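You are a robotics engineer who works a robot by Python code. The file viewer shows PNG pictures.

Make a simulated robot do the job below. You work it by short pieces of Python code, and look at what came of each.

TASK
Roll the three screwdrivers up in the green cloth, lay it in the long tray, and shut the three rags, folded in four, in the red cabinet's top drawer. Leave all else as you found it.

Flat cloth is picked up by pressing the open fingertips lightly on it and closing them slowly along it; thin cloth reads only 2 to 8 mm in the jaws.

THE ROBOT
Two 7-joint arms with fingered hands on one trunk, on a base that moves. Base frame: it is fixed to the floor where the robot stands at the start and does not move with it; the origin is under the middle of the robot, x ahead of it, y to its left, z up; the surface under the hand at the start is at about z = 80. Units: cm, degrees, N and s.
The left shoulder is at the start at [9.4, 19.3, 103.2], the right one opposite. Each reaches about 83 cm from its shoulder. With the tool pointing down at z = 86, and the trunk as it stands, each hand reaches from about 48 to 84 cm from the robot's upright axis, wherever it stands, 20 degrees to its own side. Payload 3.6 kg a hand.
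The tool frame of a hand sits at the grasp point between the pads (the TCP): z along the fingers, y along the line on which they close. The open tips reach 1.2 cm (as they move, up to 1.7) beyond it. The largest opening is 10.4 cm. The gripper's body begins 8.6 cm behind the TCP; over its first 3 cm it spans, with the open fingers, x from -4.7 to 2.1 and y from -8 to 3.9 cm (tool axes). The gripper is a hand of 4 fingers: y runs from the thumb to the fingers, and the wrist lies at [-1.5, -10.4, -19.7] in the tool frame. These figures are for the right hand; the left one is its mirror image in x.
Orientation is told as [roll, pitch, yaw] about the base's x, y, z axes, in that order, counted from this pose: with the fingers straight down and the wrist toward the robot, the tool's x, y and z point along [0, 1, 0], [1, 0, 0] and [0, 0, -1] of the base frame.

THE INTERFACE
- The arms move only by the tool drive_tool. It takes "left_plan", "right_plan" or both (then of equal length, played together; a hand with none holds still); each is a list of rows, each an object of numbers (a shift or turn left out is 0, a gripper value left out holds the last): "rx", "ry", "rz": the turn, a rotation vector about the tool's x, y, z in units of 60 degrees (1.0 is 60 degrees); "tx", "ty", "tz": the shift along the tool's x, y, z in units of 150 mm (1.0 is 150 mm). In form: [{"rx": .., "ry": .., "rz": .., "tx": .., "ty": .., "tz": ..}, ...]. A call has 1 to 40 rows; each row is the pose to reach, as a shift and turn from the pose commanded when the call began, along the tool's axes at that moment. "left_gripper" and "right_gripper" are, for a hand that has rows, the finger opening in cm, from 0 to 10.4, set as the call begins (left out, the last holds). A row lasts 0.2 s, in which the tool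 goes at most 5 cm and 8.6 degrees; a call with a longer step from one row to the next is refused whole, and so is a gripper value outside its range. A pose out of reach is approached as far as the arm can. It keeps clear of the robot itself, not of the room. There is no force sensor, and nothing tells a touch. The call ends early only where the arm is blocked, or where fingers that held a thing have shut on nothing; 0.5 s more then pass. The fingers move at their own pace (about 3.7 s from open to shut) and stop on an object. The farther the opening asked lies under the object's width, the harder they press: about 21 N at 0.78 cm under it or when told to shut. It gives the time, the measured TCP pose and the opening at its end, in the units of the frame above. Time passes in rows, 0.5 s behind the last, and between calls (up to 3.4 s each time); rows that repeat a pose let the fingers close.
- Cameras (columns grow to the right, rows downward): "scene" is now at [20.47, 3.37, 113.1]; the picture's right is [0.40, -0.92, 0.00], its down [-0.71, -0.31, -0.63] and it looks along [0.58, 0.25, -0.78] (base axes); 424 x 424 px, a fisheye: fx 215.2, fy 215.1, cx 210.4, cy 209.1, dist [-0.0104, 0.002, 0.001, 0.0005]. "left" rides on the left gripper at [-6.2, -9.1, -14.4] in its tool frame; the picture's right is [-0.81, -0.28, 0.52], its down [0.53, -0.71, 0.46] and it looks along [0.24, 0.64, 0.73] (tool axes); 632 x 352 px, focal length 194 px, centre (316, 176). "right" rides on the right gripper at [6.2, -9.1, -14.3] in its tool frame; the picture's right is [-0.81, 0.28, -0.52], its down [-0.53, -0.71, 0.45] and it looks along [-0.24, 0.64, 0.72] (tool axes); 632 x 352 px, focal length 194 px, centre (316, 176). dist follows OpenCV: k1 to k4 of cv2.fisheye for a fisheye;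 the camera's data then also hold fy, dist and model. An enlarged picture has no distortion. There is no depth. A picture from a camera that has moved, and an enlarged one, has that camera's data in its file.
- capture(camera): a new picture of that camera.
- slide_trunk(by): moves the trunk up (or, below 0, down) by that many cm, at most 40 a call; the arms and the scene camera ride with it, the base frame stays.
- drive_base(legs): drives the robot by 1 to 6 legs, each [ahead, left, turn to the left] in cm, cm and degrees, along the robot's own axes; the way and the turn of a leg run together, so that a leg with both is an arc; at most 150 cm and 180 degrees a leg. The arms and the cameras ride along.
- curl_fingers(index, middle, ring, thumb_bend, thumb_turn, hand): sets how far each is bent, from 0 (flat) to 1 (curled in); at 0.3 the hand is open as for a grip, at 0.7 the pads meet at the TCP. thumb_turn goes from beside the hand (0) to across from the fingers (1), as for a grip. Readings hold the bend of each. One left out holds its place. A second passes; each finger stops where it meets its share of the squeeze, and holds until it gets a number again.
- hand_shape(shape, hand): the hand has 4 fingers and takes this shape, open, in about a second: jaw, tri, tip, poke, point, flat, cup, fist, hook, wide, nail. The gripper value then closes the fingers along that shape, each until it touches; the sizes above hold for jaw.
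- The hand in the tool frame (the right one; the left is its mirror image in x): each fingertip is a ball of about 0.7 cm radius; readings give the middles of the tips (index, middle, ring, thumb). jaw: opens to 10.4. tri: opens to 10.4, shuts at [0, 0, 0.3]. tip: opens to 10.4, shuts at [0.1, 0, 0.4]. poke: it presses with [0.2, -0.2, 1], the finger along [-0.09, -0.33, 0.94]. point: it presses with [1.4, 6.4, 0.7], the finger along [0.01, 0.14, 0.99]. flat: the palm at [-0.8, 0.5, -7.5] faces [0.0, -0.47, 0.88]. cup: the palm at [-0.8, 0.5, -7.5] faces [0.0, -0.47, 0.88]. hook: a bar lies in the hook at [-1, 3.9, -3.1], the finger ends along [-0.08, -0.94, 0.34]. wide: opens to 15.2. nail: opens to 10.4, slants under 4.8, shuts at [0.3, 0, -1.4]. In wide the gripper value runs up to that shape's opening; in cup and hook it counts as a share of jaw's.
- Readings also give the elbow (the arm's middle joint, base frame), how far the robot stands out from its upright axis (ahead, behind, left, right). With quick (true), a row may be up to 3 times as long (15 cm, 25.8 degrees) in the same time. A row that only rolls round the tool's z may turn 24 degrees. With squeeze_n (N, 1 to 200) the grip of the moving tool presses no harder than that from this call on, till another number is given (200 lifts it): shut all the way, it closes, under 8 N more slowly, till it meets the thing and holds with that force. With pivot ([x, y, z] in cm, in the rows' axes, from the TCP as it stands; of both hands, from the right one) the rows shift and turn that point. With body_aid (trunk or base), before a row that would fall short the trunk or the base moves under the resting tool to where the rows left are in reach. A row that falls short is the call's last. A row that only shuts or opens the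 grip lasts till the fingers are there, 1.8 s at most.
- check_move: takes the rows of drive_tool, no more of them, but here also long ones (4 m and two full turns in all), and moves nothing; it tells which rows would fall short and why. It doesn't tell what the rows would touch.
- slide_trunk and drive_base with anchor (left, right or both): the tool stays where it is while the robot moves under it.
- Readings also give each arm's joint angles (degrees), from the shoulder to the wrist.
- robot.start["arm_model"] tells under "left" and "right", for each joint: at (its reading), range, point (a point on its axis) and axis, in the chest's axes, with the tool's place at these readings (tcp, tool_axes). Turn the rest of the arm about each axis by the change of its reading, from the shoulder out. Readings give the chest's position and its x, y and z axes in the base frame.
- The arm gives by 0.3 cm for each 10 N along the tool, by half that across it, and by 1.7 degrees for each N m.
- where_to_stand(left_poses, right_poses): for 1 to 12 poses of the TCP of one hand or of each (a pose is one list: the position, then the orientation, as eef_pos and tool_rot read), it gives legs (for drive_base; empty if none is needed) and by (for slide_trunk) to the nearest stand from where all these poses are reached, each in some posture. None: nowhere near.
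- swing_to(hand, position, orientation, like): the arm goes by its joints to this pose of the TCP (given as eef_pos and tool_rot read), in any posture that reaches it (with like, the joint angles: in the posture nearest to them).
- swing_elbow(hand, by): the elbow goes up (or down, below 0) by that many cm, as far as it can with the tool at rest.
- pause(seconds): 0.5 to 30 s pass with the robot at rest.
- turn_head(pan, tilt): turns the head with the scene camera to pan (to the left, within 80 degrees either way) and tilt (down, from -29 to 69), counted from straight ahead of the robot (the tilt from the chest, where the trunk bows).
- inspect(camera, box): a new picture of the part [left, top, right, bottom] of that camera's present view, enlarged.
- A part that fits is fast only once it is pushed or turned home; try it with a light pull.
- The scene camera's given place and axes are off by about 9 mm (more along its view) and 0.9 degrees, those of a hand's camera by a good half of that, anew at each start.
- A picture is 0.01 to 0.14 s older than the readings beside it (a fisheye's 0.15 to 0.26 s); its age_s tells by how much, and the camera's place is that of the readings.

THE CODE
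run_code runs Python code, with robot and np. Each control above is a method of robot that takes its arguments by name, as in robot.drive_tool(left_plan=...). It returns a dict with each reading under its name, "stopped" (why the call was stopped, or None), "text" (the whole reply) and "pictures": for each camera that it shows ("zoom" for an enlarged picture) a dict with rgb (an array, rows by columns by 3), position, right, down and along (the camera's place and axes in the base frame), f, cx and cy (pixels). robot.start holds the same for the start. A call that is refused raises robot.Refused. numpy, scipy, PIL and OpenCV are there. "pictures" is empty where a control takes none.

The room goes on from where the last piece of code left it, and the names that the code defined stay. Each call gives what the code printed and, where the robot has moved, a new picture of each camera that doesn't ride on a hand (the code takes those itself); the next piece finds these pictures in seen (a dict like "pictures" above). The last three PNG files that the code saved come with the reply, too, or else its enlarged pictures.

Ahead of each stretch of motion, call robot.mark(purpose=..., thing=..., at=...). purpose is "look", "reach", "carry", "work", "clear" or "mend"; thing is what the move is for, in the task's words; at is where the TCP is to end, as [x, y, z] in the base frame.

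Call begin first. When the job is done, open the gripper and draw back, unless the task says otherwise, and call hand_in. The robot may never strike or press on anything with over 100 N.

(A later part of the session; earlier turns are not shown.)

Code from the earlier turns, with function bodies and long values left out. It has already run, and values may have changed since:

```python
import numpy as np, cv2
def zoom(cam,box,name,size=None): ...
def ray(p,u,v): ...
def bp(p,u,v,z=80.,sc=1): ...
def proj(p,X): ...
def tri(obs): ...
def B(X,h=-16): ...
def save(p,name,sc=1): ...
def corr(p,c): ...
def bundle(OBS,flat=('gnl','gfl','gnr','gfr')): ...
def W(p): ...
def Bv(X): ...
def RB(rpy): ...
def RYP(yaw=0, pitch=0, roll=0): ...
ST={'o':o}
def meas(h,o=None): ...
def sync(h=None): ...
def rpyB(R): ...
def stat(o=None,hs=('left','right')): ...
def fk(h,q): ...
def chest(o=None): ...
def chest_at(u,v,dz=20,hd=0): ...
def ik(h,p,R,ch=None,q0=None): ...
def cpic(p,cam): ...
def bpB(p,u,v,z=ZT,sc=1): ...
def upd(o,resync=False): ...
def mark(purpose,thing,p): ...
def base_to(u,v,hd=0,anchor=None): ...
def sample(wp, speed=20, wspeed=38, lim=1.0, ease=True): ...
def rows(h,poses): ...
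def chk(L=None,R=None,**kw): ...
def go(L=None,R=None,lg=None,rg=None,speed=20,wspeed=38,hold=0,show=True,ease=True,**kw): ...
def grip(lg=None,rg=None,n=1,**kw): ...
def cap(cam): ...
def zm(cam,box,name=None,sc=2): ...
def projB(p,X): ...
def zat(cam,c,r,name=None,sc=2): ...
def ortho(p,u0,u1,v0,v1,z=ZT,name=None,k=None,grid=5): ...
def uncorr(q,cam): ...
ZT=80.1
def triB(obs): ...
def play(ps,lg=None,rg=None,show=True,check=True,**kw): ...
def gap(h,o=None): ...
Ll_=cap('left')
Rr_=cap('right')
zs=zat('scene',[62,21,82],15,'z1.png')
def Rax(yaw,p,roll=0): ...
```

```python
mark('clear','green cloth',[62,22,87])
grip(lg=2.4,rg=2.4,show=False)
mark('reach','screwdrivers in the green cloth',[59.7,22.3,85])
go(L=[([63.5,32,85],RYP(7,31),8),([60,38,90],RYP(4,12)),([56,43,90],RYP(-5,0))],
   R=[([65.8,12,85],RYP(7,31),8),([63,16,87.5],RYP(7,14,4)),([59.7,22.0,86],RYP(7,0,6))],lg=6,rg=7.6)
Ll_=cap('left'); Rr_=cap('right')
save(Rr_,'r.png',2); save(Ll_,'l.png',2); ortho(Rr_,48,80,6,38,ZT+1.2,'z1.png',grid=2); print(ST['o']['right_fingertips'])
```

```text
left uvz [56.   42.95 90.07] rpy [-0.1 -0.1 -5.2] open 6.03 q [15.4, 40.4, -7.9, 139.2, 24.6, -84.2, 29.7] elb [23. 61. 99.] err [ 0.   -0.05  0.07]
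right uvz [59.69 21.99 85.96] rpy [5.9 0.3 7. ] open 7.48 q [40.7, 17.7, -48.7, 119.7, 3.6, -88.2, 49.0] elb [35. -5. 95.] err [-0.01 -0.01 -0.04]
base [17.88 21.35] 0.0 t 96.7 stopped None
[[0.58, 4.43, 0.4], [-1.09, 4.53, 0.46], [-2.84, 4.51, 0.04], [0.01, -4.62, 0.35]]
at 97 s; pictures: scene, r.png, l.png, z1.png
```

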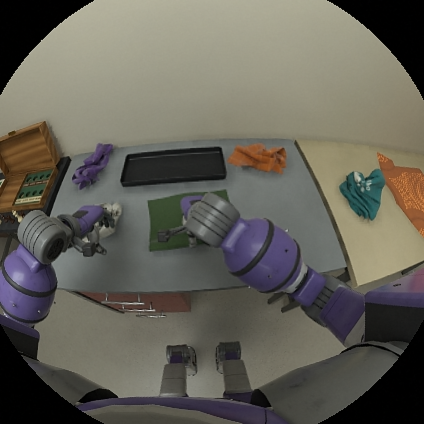

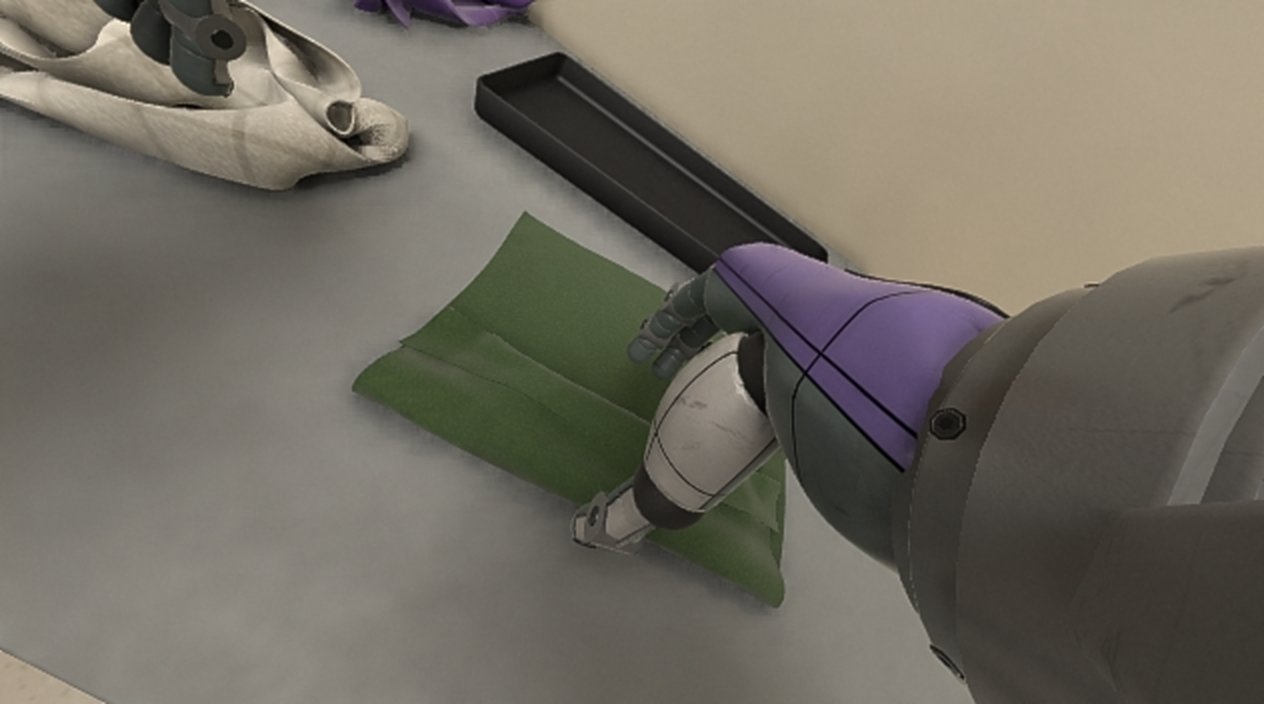

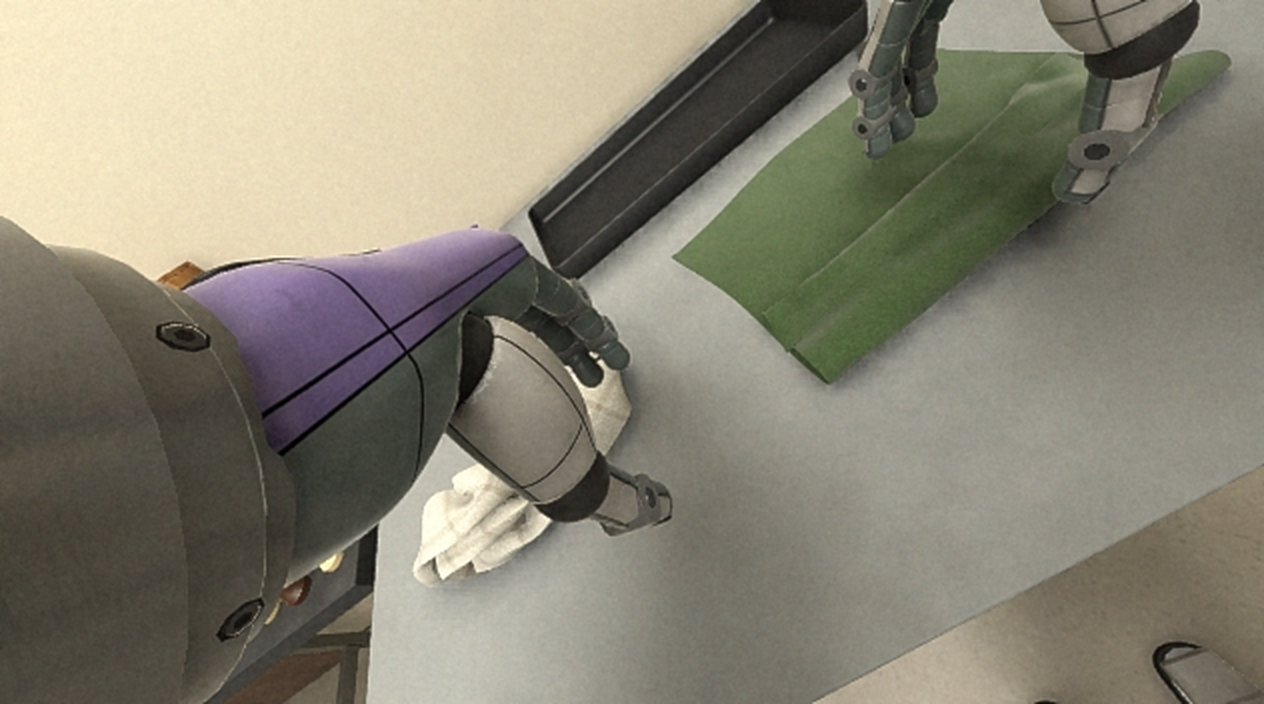

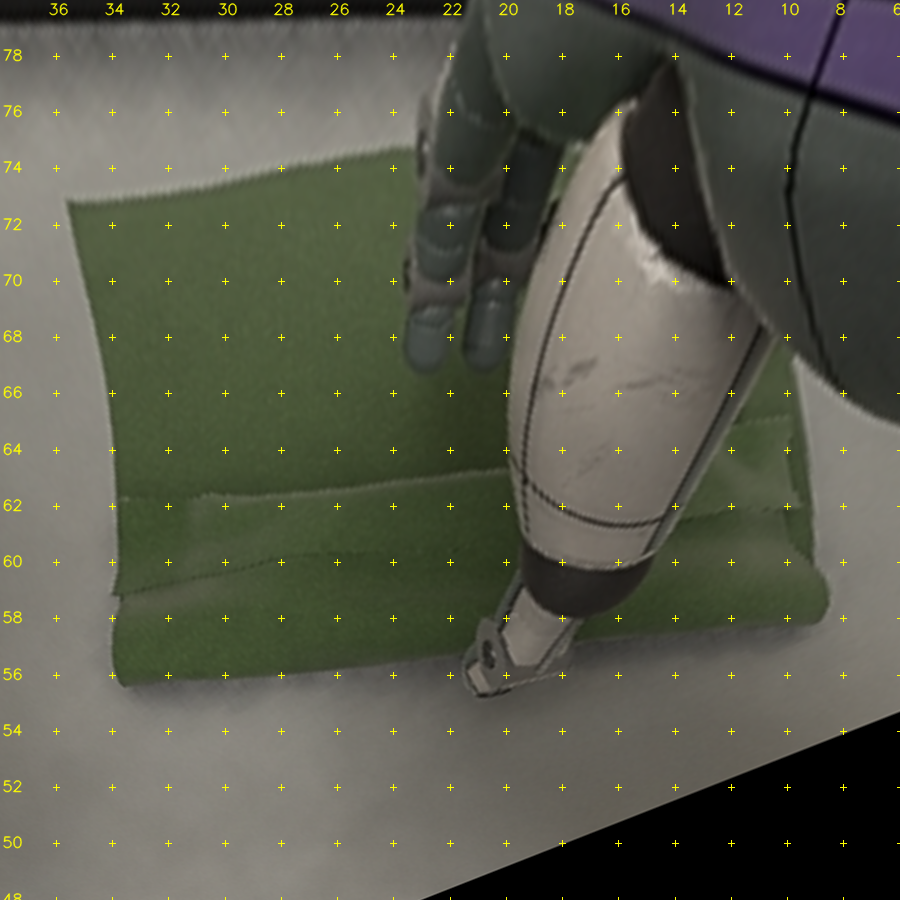

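```python
Rg=RYP(7,-3,6)
go(R=[([59.3,22.0,83],Rg,6),([59.3,22.0,81.2],Rg,3)],rg=6.1)
print(ST['o']['right_fingertips'])
zm('left',[380,0,580,160],'z1.png',2)
mark('work','screwdrivers in the green cloth',[59.8,22.1,81.3])
go(R=[([59.9,22.1,81.25],Rg)],rg=0,squeeze_n=12,speed=.7,hold=3,ease=False)
print(ST['o']['right_fingertips'])
zm('left',[380,0,580,160],'z2.png',2); save(cap('right'),'r.png',2)
```

```text
right uvz [59.28 21.93 81.38] rpy [ 6.  -2.8  7.1] open 6.06 q [35.4, 19.6, -50.9, 115.4, -3.0, -77.0, 51.2] elb [32. -6. 94.] err [-0.02 -0.07  0.18]
base [17.87 21.36] 0.0 t 98.3 stopped None
[[0.54, 3.81, 0.42], [-1.13, 3.8, 0.45], [-2.79, 3.82, 0.03], [0.0, -3.91, 0.31]]
right uvz [59.97 22.08 81.37] rpy [ 6.  -2.9  7.1] open 3.51 q [36.2, 19.0, -50.7, 114.1, -2.5, -76.6, 50.8] elb [33. -6. 94.] err [ 0.07 -0.02  0.12]
base [17.87 21.36] 0.0 t 100.4 stopped None
[[0.63, 1.72, 0.32], [-1.05, 1.69, 0.38], [-2.79, 1.51, -0.06], [0.0, -3.91, 0.31]]
at 101 s; pictures: scene, z1.png, z2.png, r.png
```

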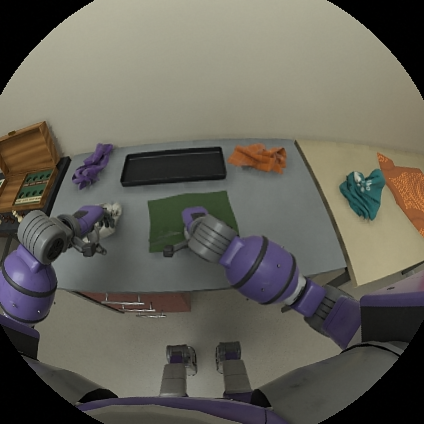

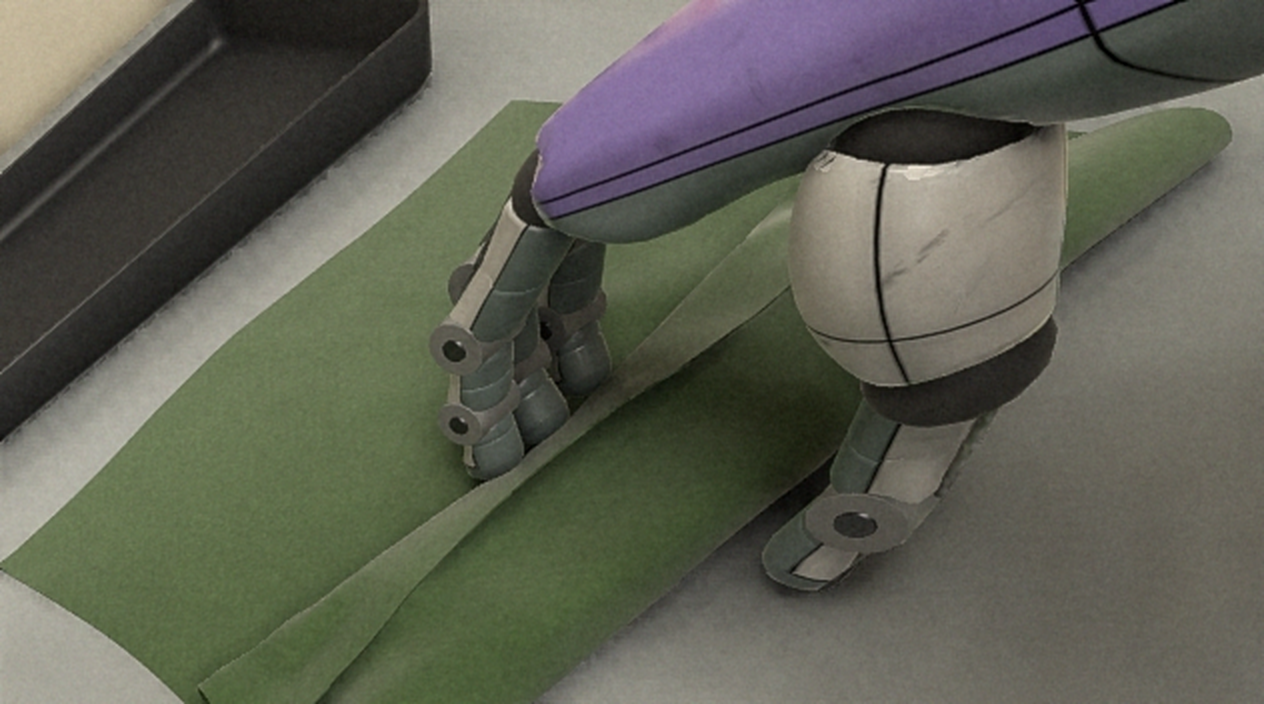

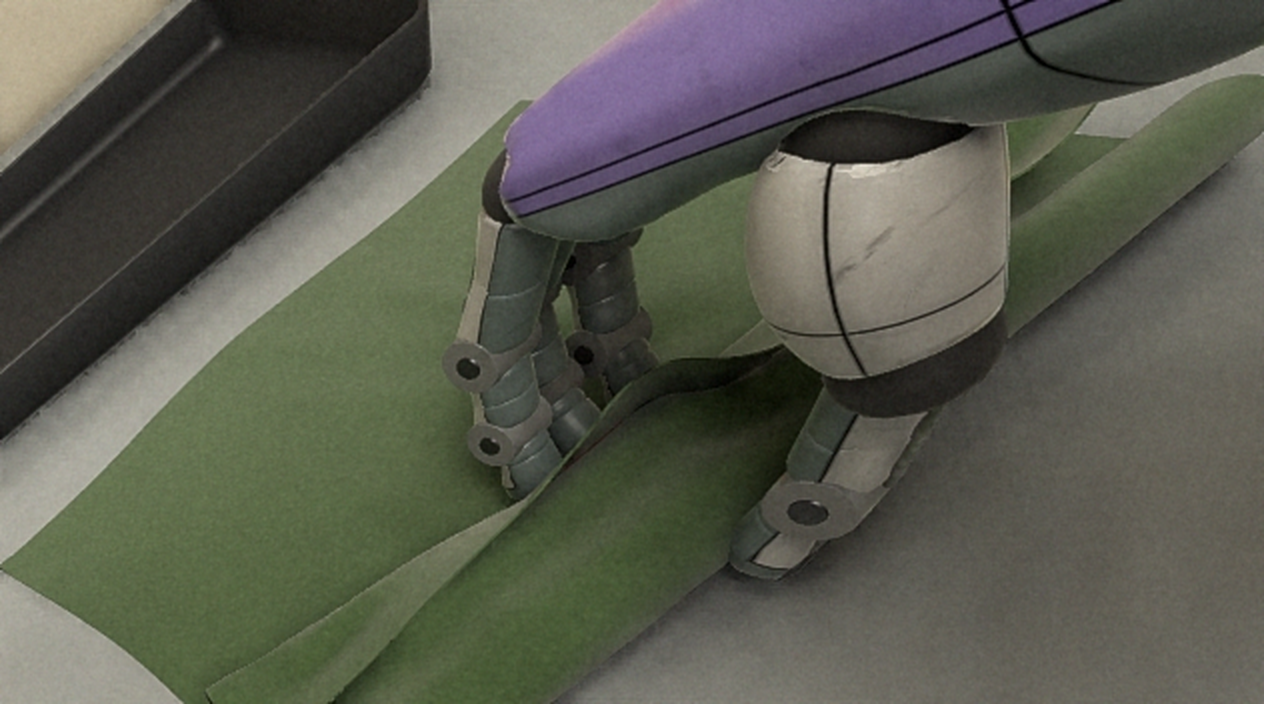

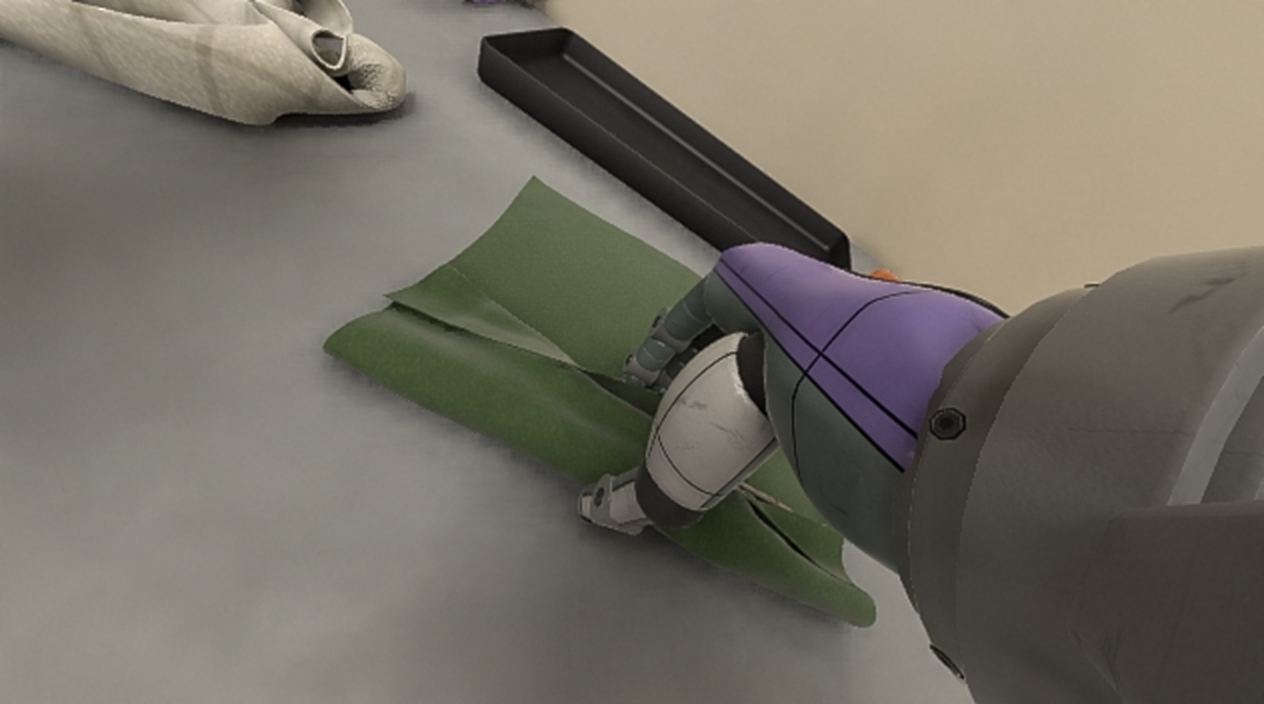

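```python
zm('right',[340,210,460,320],'z1.png',2); zs=zat('scene',[62,21,82],15,'z2.png')
```

```text
at 106 s; pictures: z1.png, z2.png
```

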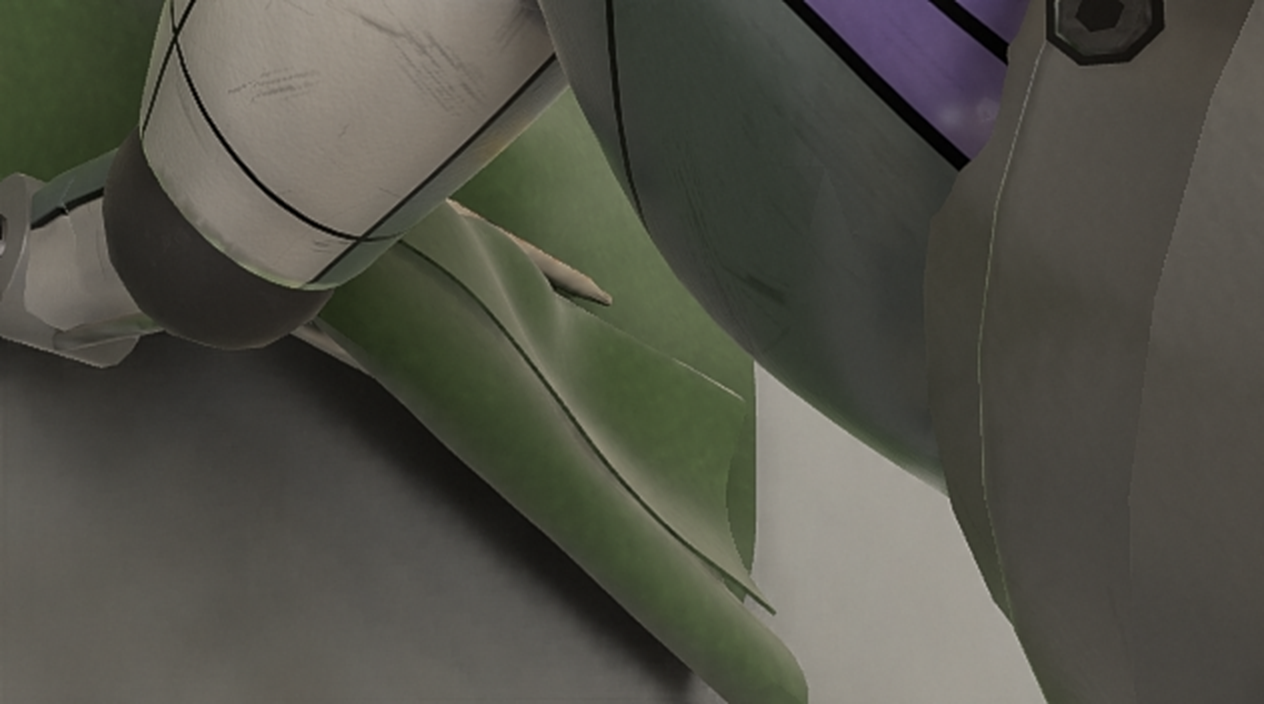

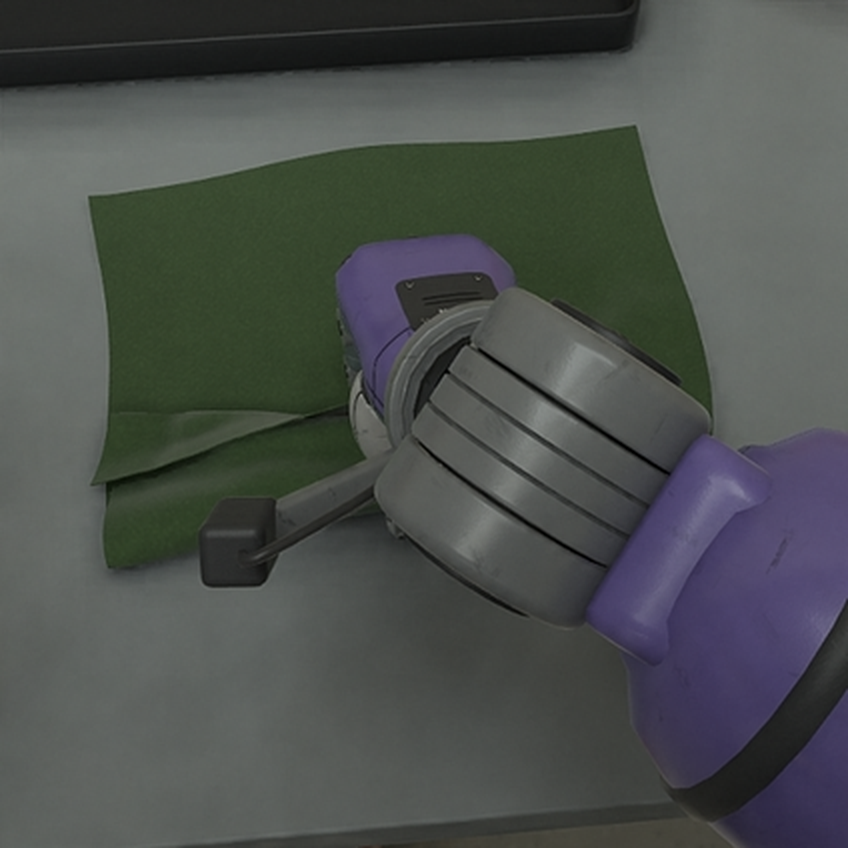

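```python
a=zm('right',[310,240,380,290],'z1.png',2); b=zm('left',[480,30,600,130],'z2.png',2)
```

```text
at 110 s; pictures: z1.png, z2.png
```

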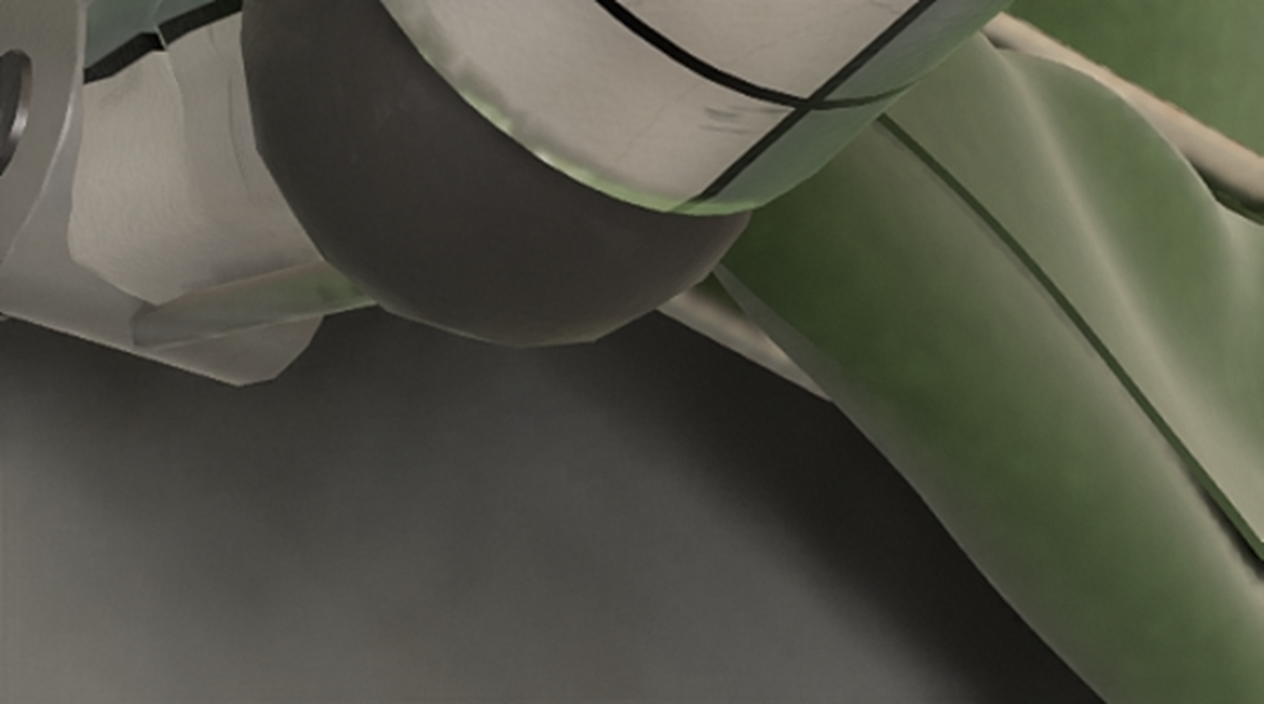

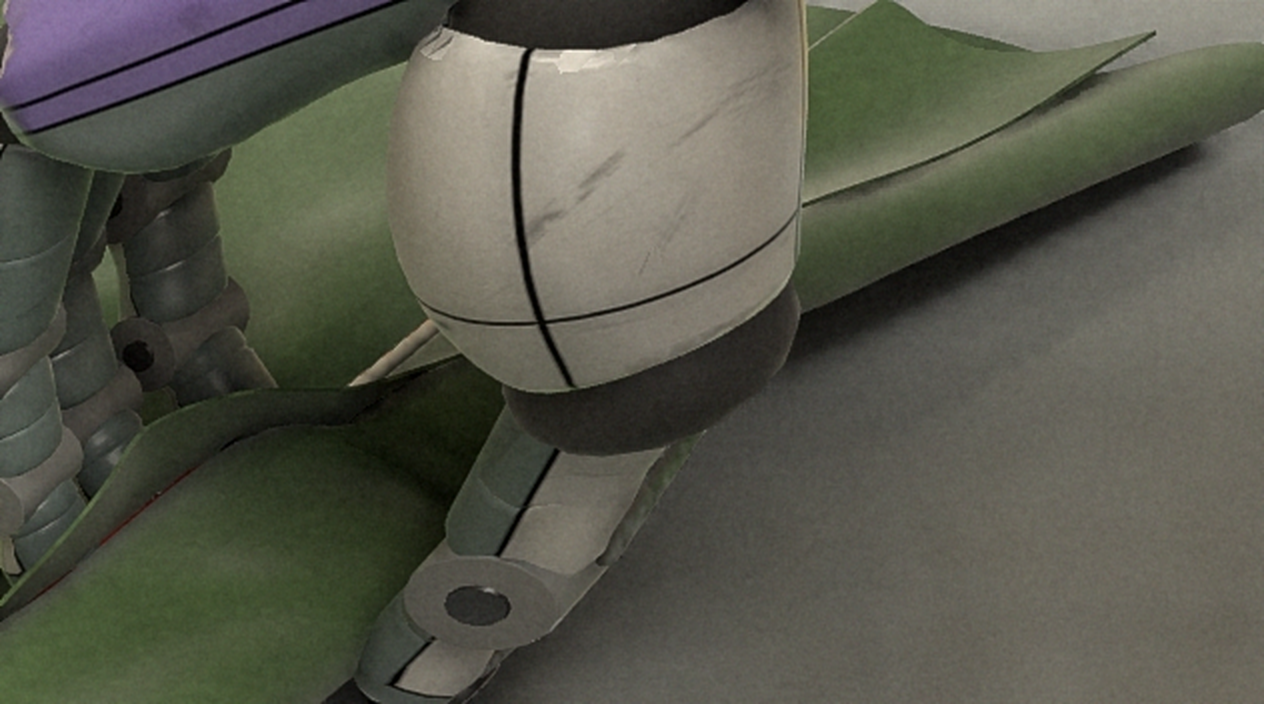

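```python
mark('clear','screwdrivers in the green cloth',[60,22,86])
grip(rg=5.6,show=False)
go(R=[([59.9,22.1,85.5],Rg)],speed=8,show=False)
mark('reach','green cloth',[72.2,22.8,81])
Rp=RYP(6,0)
go(L=[([63,39,89],RYP(0,0)),([71.0,32.9,84],Rp)],R=[([66,15.5,87],RYP(6,-1,3)),([73.1,12.9,84],RYP(6,.3))],lg=3.3,rg=3.3,speed=11)
Ll_=cap('left'); Rr_=cap('right')
a=ortho(Ll_,50,82,6,40,ZT+.1,None,k=19,grid=2); b=ortho(Rr_,50,82,6,40,ZT+.1,None,k=19,grid=2); save(np.hstack([a,b]),'z1.png')
zs=zat('scene',[60,21,81],14,'z2.png'); save(Rr_,'r.png',2)
```

```text
left uvz [71.06 32.86 84.11] rpy [-0.1  0.1  6.1] open 3.25 q [43.1, 15.3, -29.1, 101.5, 2.3, -82.3, 36.6] elb [37. 47. 96.] err [ 0.06 -0.04  0.11]
right uvz [73.06 12.89 83.93] rpy [0.1 0.6 6.1] open 3.45 q [53.3, 21.5, -41.7, 95.0, 15.7, -74.6, 36.2] elb [41. -8. 99.] err [-0.04 -0.01 -0.07]
base [17.87 21.36] 0.0 t 114.8 stopped None
at 115 s; pictures: scene, z1.png, z2.png, r.png
```

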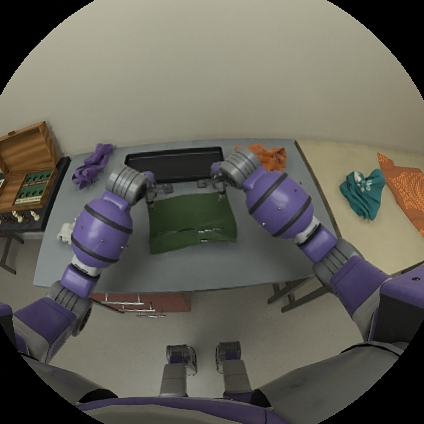

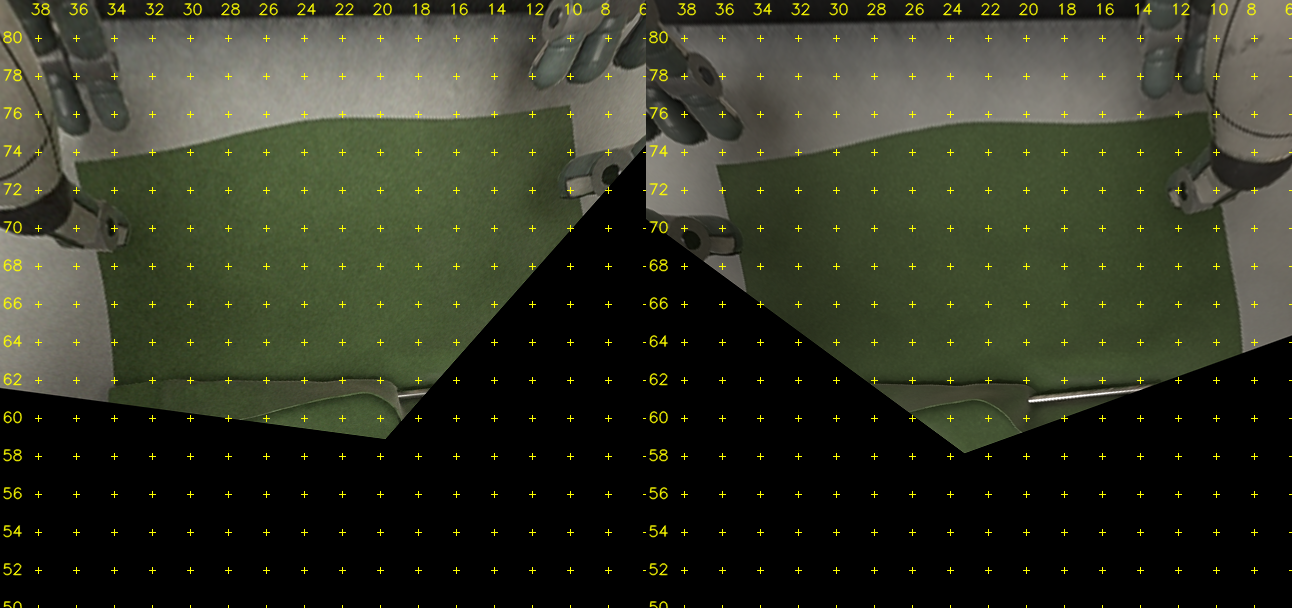

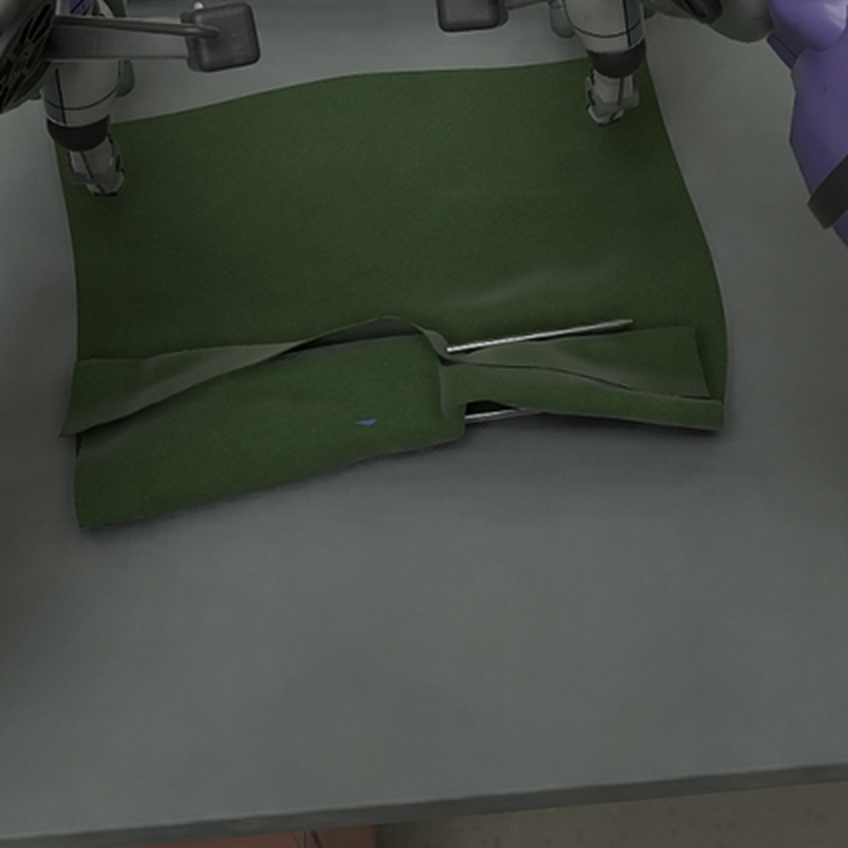

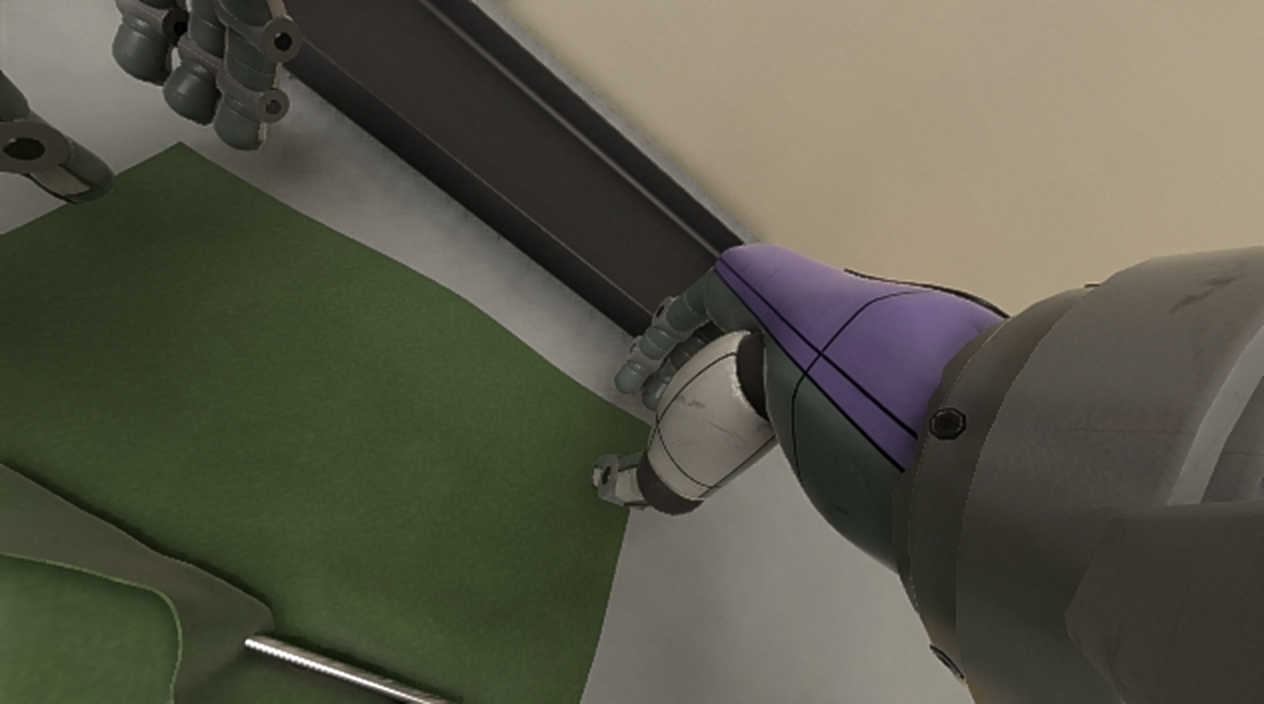

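```python
print('red neck',triB([(zs,447,350,2),(Rr_,247,642,2)]),'tip',bpB(zs,632,321,81,2),'blue',bpB(zs,466,419,80.9,2),bpB(zs,545,410,80.9,2))
print('near fold',[bpB(zs,u,v,80.9,2)[:2] for u,v in [(80,528),(250,490),(460,438),(560,412),(724,431)]])
print('lip',[bpB(zs,u,v,80.7,2)[:2] for u,v in [(78,361),(260,345),(695,327)]])
Rl=RYP(6,0); Rr=RYP(6,.3)
go(L=[([70.9,32.8,82],Rl),([70.9,32.8,80.9],Rl,4)],R=[([72.9,12.9,82],Rr),([72.9,12.9,80.9],Rr,4)],speed=8)
mark('work','green cloth',[71.9,22.8,81])
grip(lg=0,rg=0,squeeze_n=20); print(gap('left'),gap('right'))
zm('right',[0,20,160,120],'z1.png',2); zm('left',[470,10,630,110],'z2.png',2);
```

```text
red neck (array([61.  , 19.76, 81.07]), [0.04, 0.04]) tip [61.8  12.45 81.  ] blue [58.08 19.22 80.9 ] [58.24 16.2  80.9 ]
near fold [array([54.76, 33.44]), array([55.79, 27.33]), array([57.31, 19.49]), array([58.11, 15.63]), array([56.87,  9.51])]
lip [array([61.75, 34.14]), array([61.95, 27.1 ]), array([61.52,  9.95])]
left uvz [70.9  32.73 81.26] rpy [-0.1 -0.1  6. ] open 3.25 q [41.2, 15.0, -29.7, 97.9, 0.7, -77.1, 37.4] elb [36. 47. 95.] err [ 0.   -0.07  0.36]
right uvz [72.93 12.9  81.24] rpy [0.2 0.1 6.2] open 3.45 q [51.3, 20.9, -42.3, 91.7, 13.7, -69.8, 36.4] elb [40. -7. 98.] err [0.03 0.   0.34]
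base [17.87 21.36] 0.0 t 115.8 stopped None
left uvz [70.93 32.72 81.31] rpy [-0.2 -0.1  6. ] open 0.0 q [41.3, 15.0, -29.7, 98.0, 0.8, -77.1, 37.4] elb [36. 47. 95.] err [ 0.03 -0.08  0.41]
right uvz [72.95 12.99 81.26] rpy [0.3 0.3 6.2] open 0.0 q [51.4, 20.8, -42.3, 91.7, 13.9, -69.9, 36.3] elb [40. -7. 98.] err [0.05 0.09 0.36]
base [17.87 21.36] 0.0 t 118.4 stopped None
[1.26 0.86] [1.15 0.78]
at 119 s; pictures: scene, z1.png, z2.png
```

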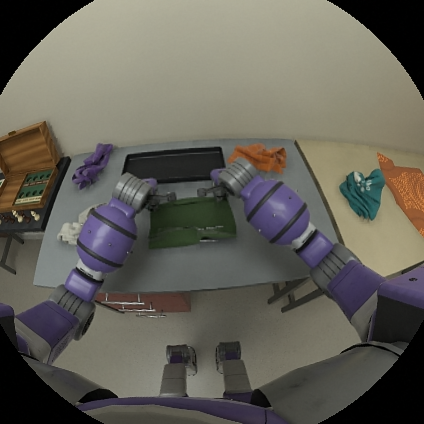

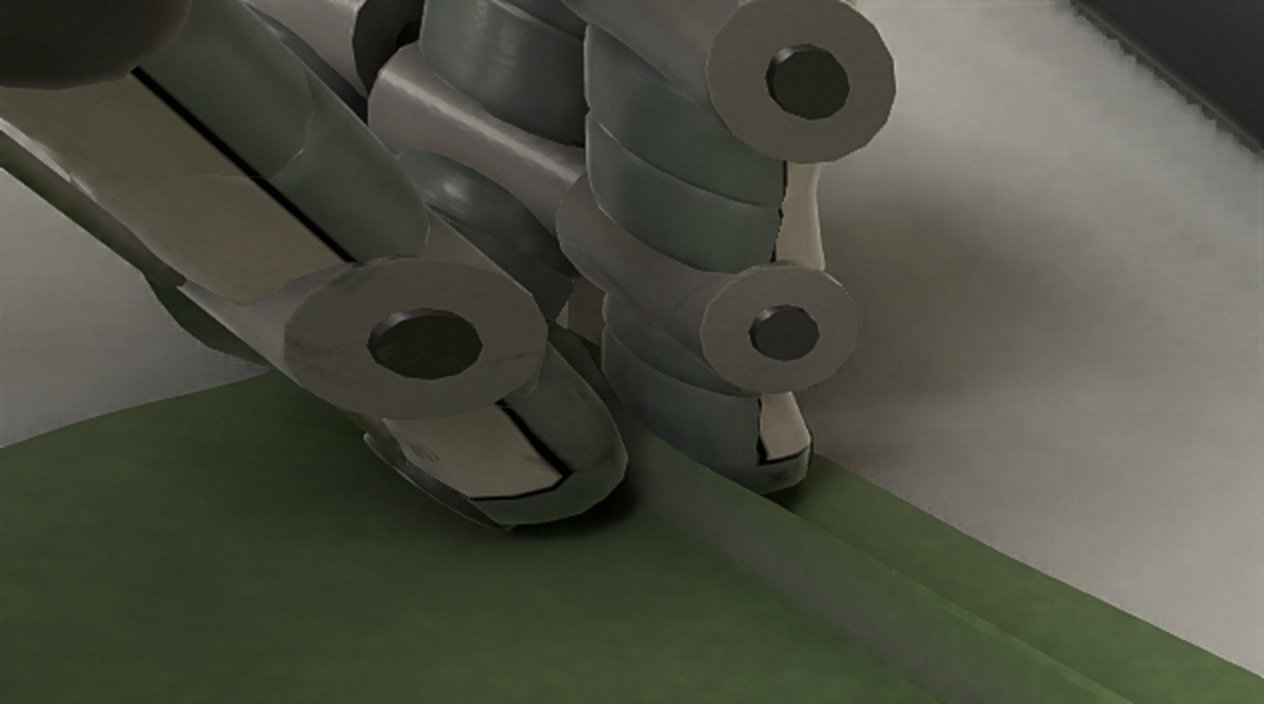

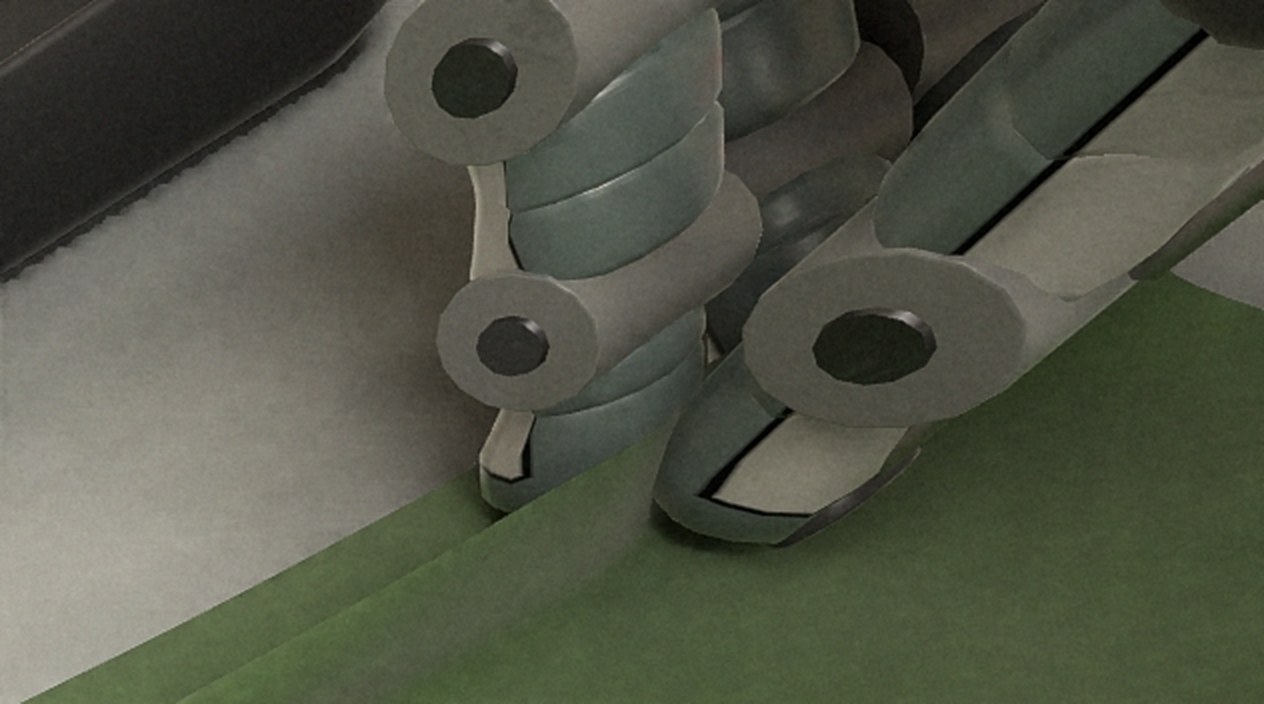

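```python
zs=zat('scene',[62,21,81],14,'z2.png'); ortho(zs,50,78,6,38,80.9,'z1.png',grid=2);
```

```text
at 119 s; pictures: z2.png, z1.png
```

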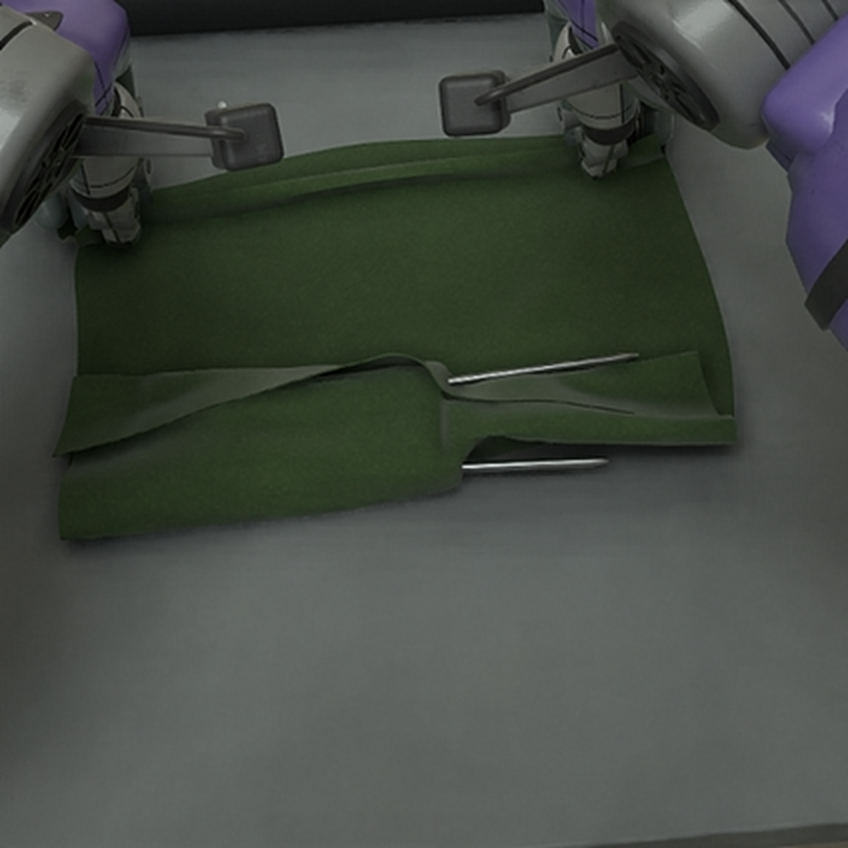

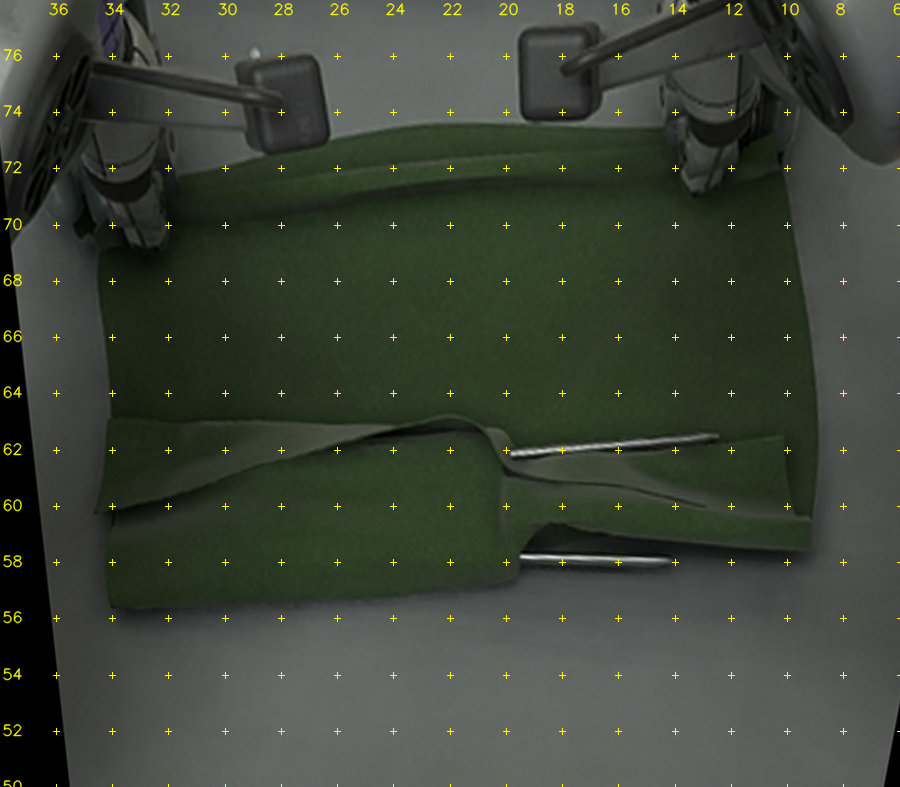

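```python
mark('work','green cloth',[56.6,21.3,83])
def arc(c_u,v0,r,angs,pitches,yaw=6):
    out=[]
    for a,p in zip(angs,pitches):
        du=r*np.cos(np.radians(a)); out.append(([c_u+du,v0+du*np.tan(np.radians(yaw)),81.2+r*np.sin(np.radians(a))*0.85],RYP(yaw,p)))
    return out
Lw=arc(62,31.9,8.4,[20,55,90,122],[-1,-6,-12,-17])+[([55.8,31.25,83.2],RYP(6,-20))]
Rw=arc(64,11.95,8.4,[20,55,90,122],[-1,-6,-12,-17])+[([57.5,11.3,83.2],RYP(6,-20))]
go(L=Lw,R=Rw,speed=9); print(gap('left'),gap('right'))
save(cap('right'),'r.png',2); save(cap('left'),'l.png',2); zs=zat('scene',[60,21,81],14,'z2.png')
```

```text
left uvz [55.81 31.16 83.31] rpy [ -0.4 -20.3   6. ] open 0.0 q [10.5, 25.3, -41.1, 129.3, -35.9, -69.4, 57.9] elb [20. 52. 94.] err [ 0.01 -0.09  0.11]
right uvz [57.49 11.26 83.18] rpy [ -0.2 -20.    6.1] open 0.0 q [18.7, 37.3, -45.1, 128.8, -23.4, -62.4, 58.5] elb [ 24. -15.  97.] err [-0.01 -0.04 -0.02]
base [17.87 21.36] 0.0 t 121.8 stopped None
[1.27 0.86] [1.15 0.73]
at 123 s; pictures: scene, r.png, l.png, z2.png
```

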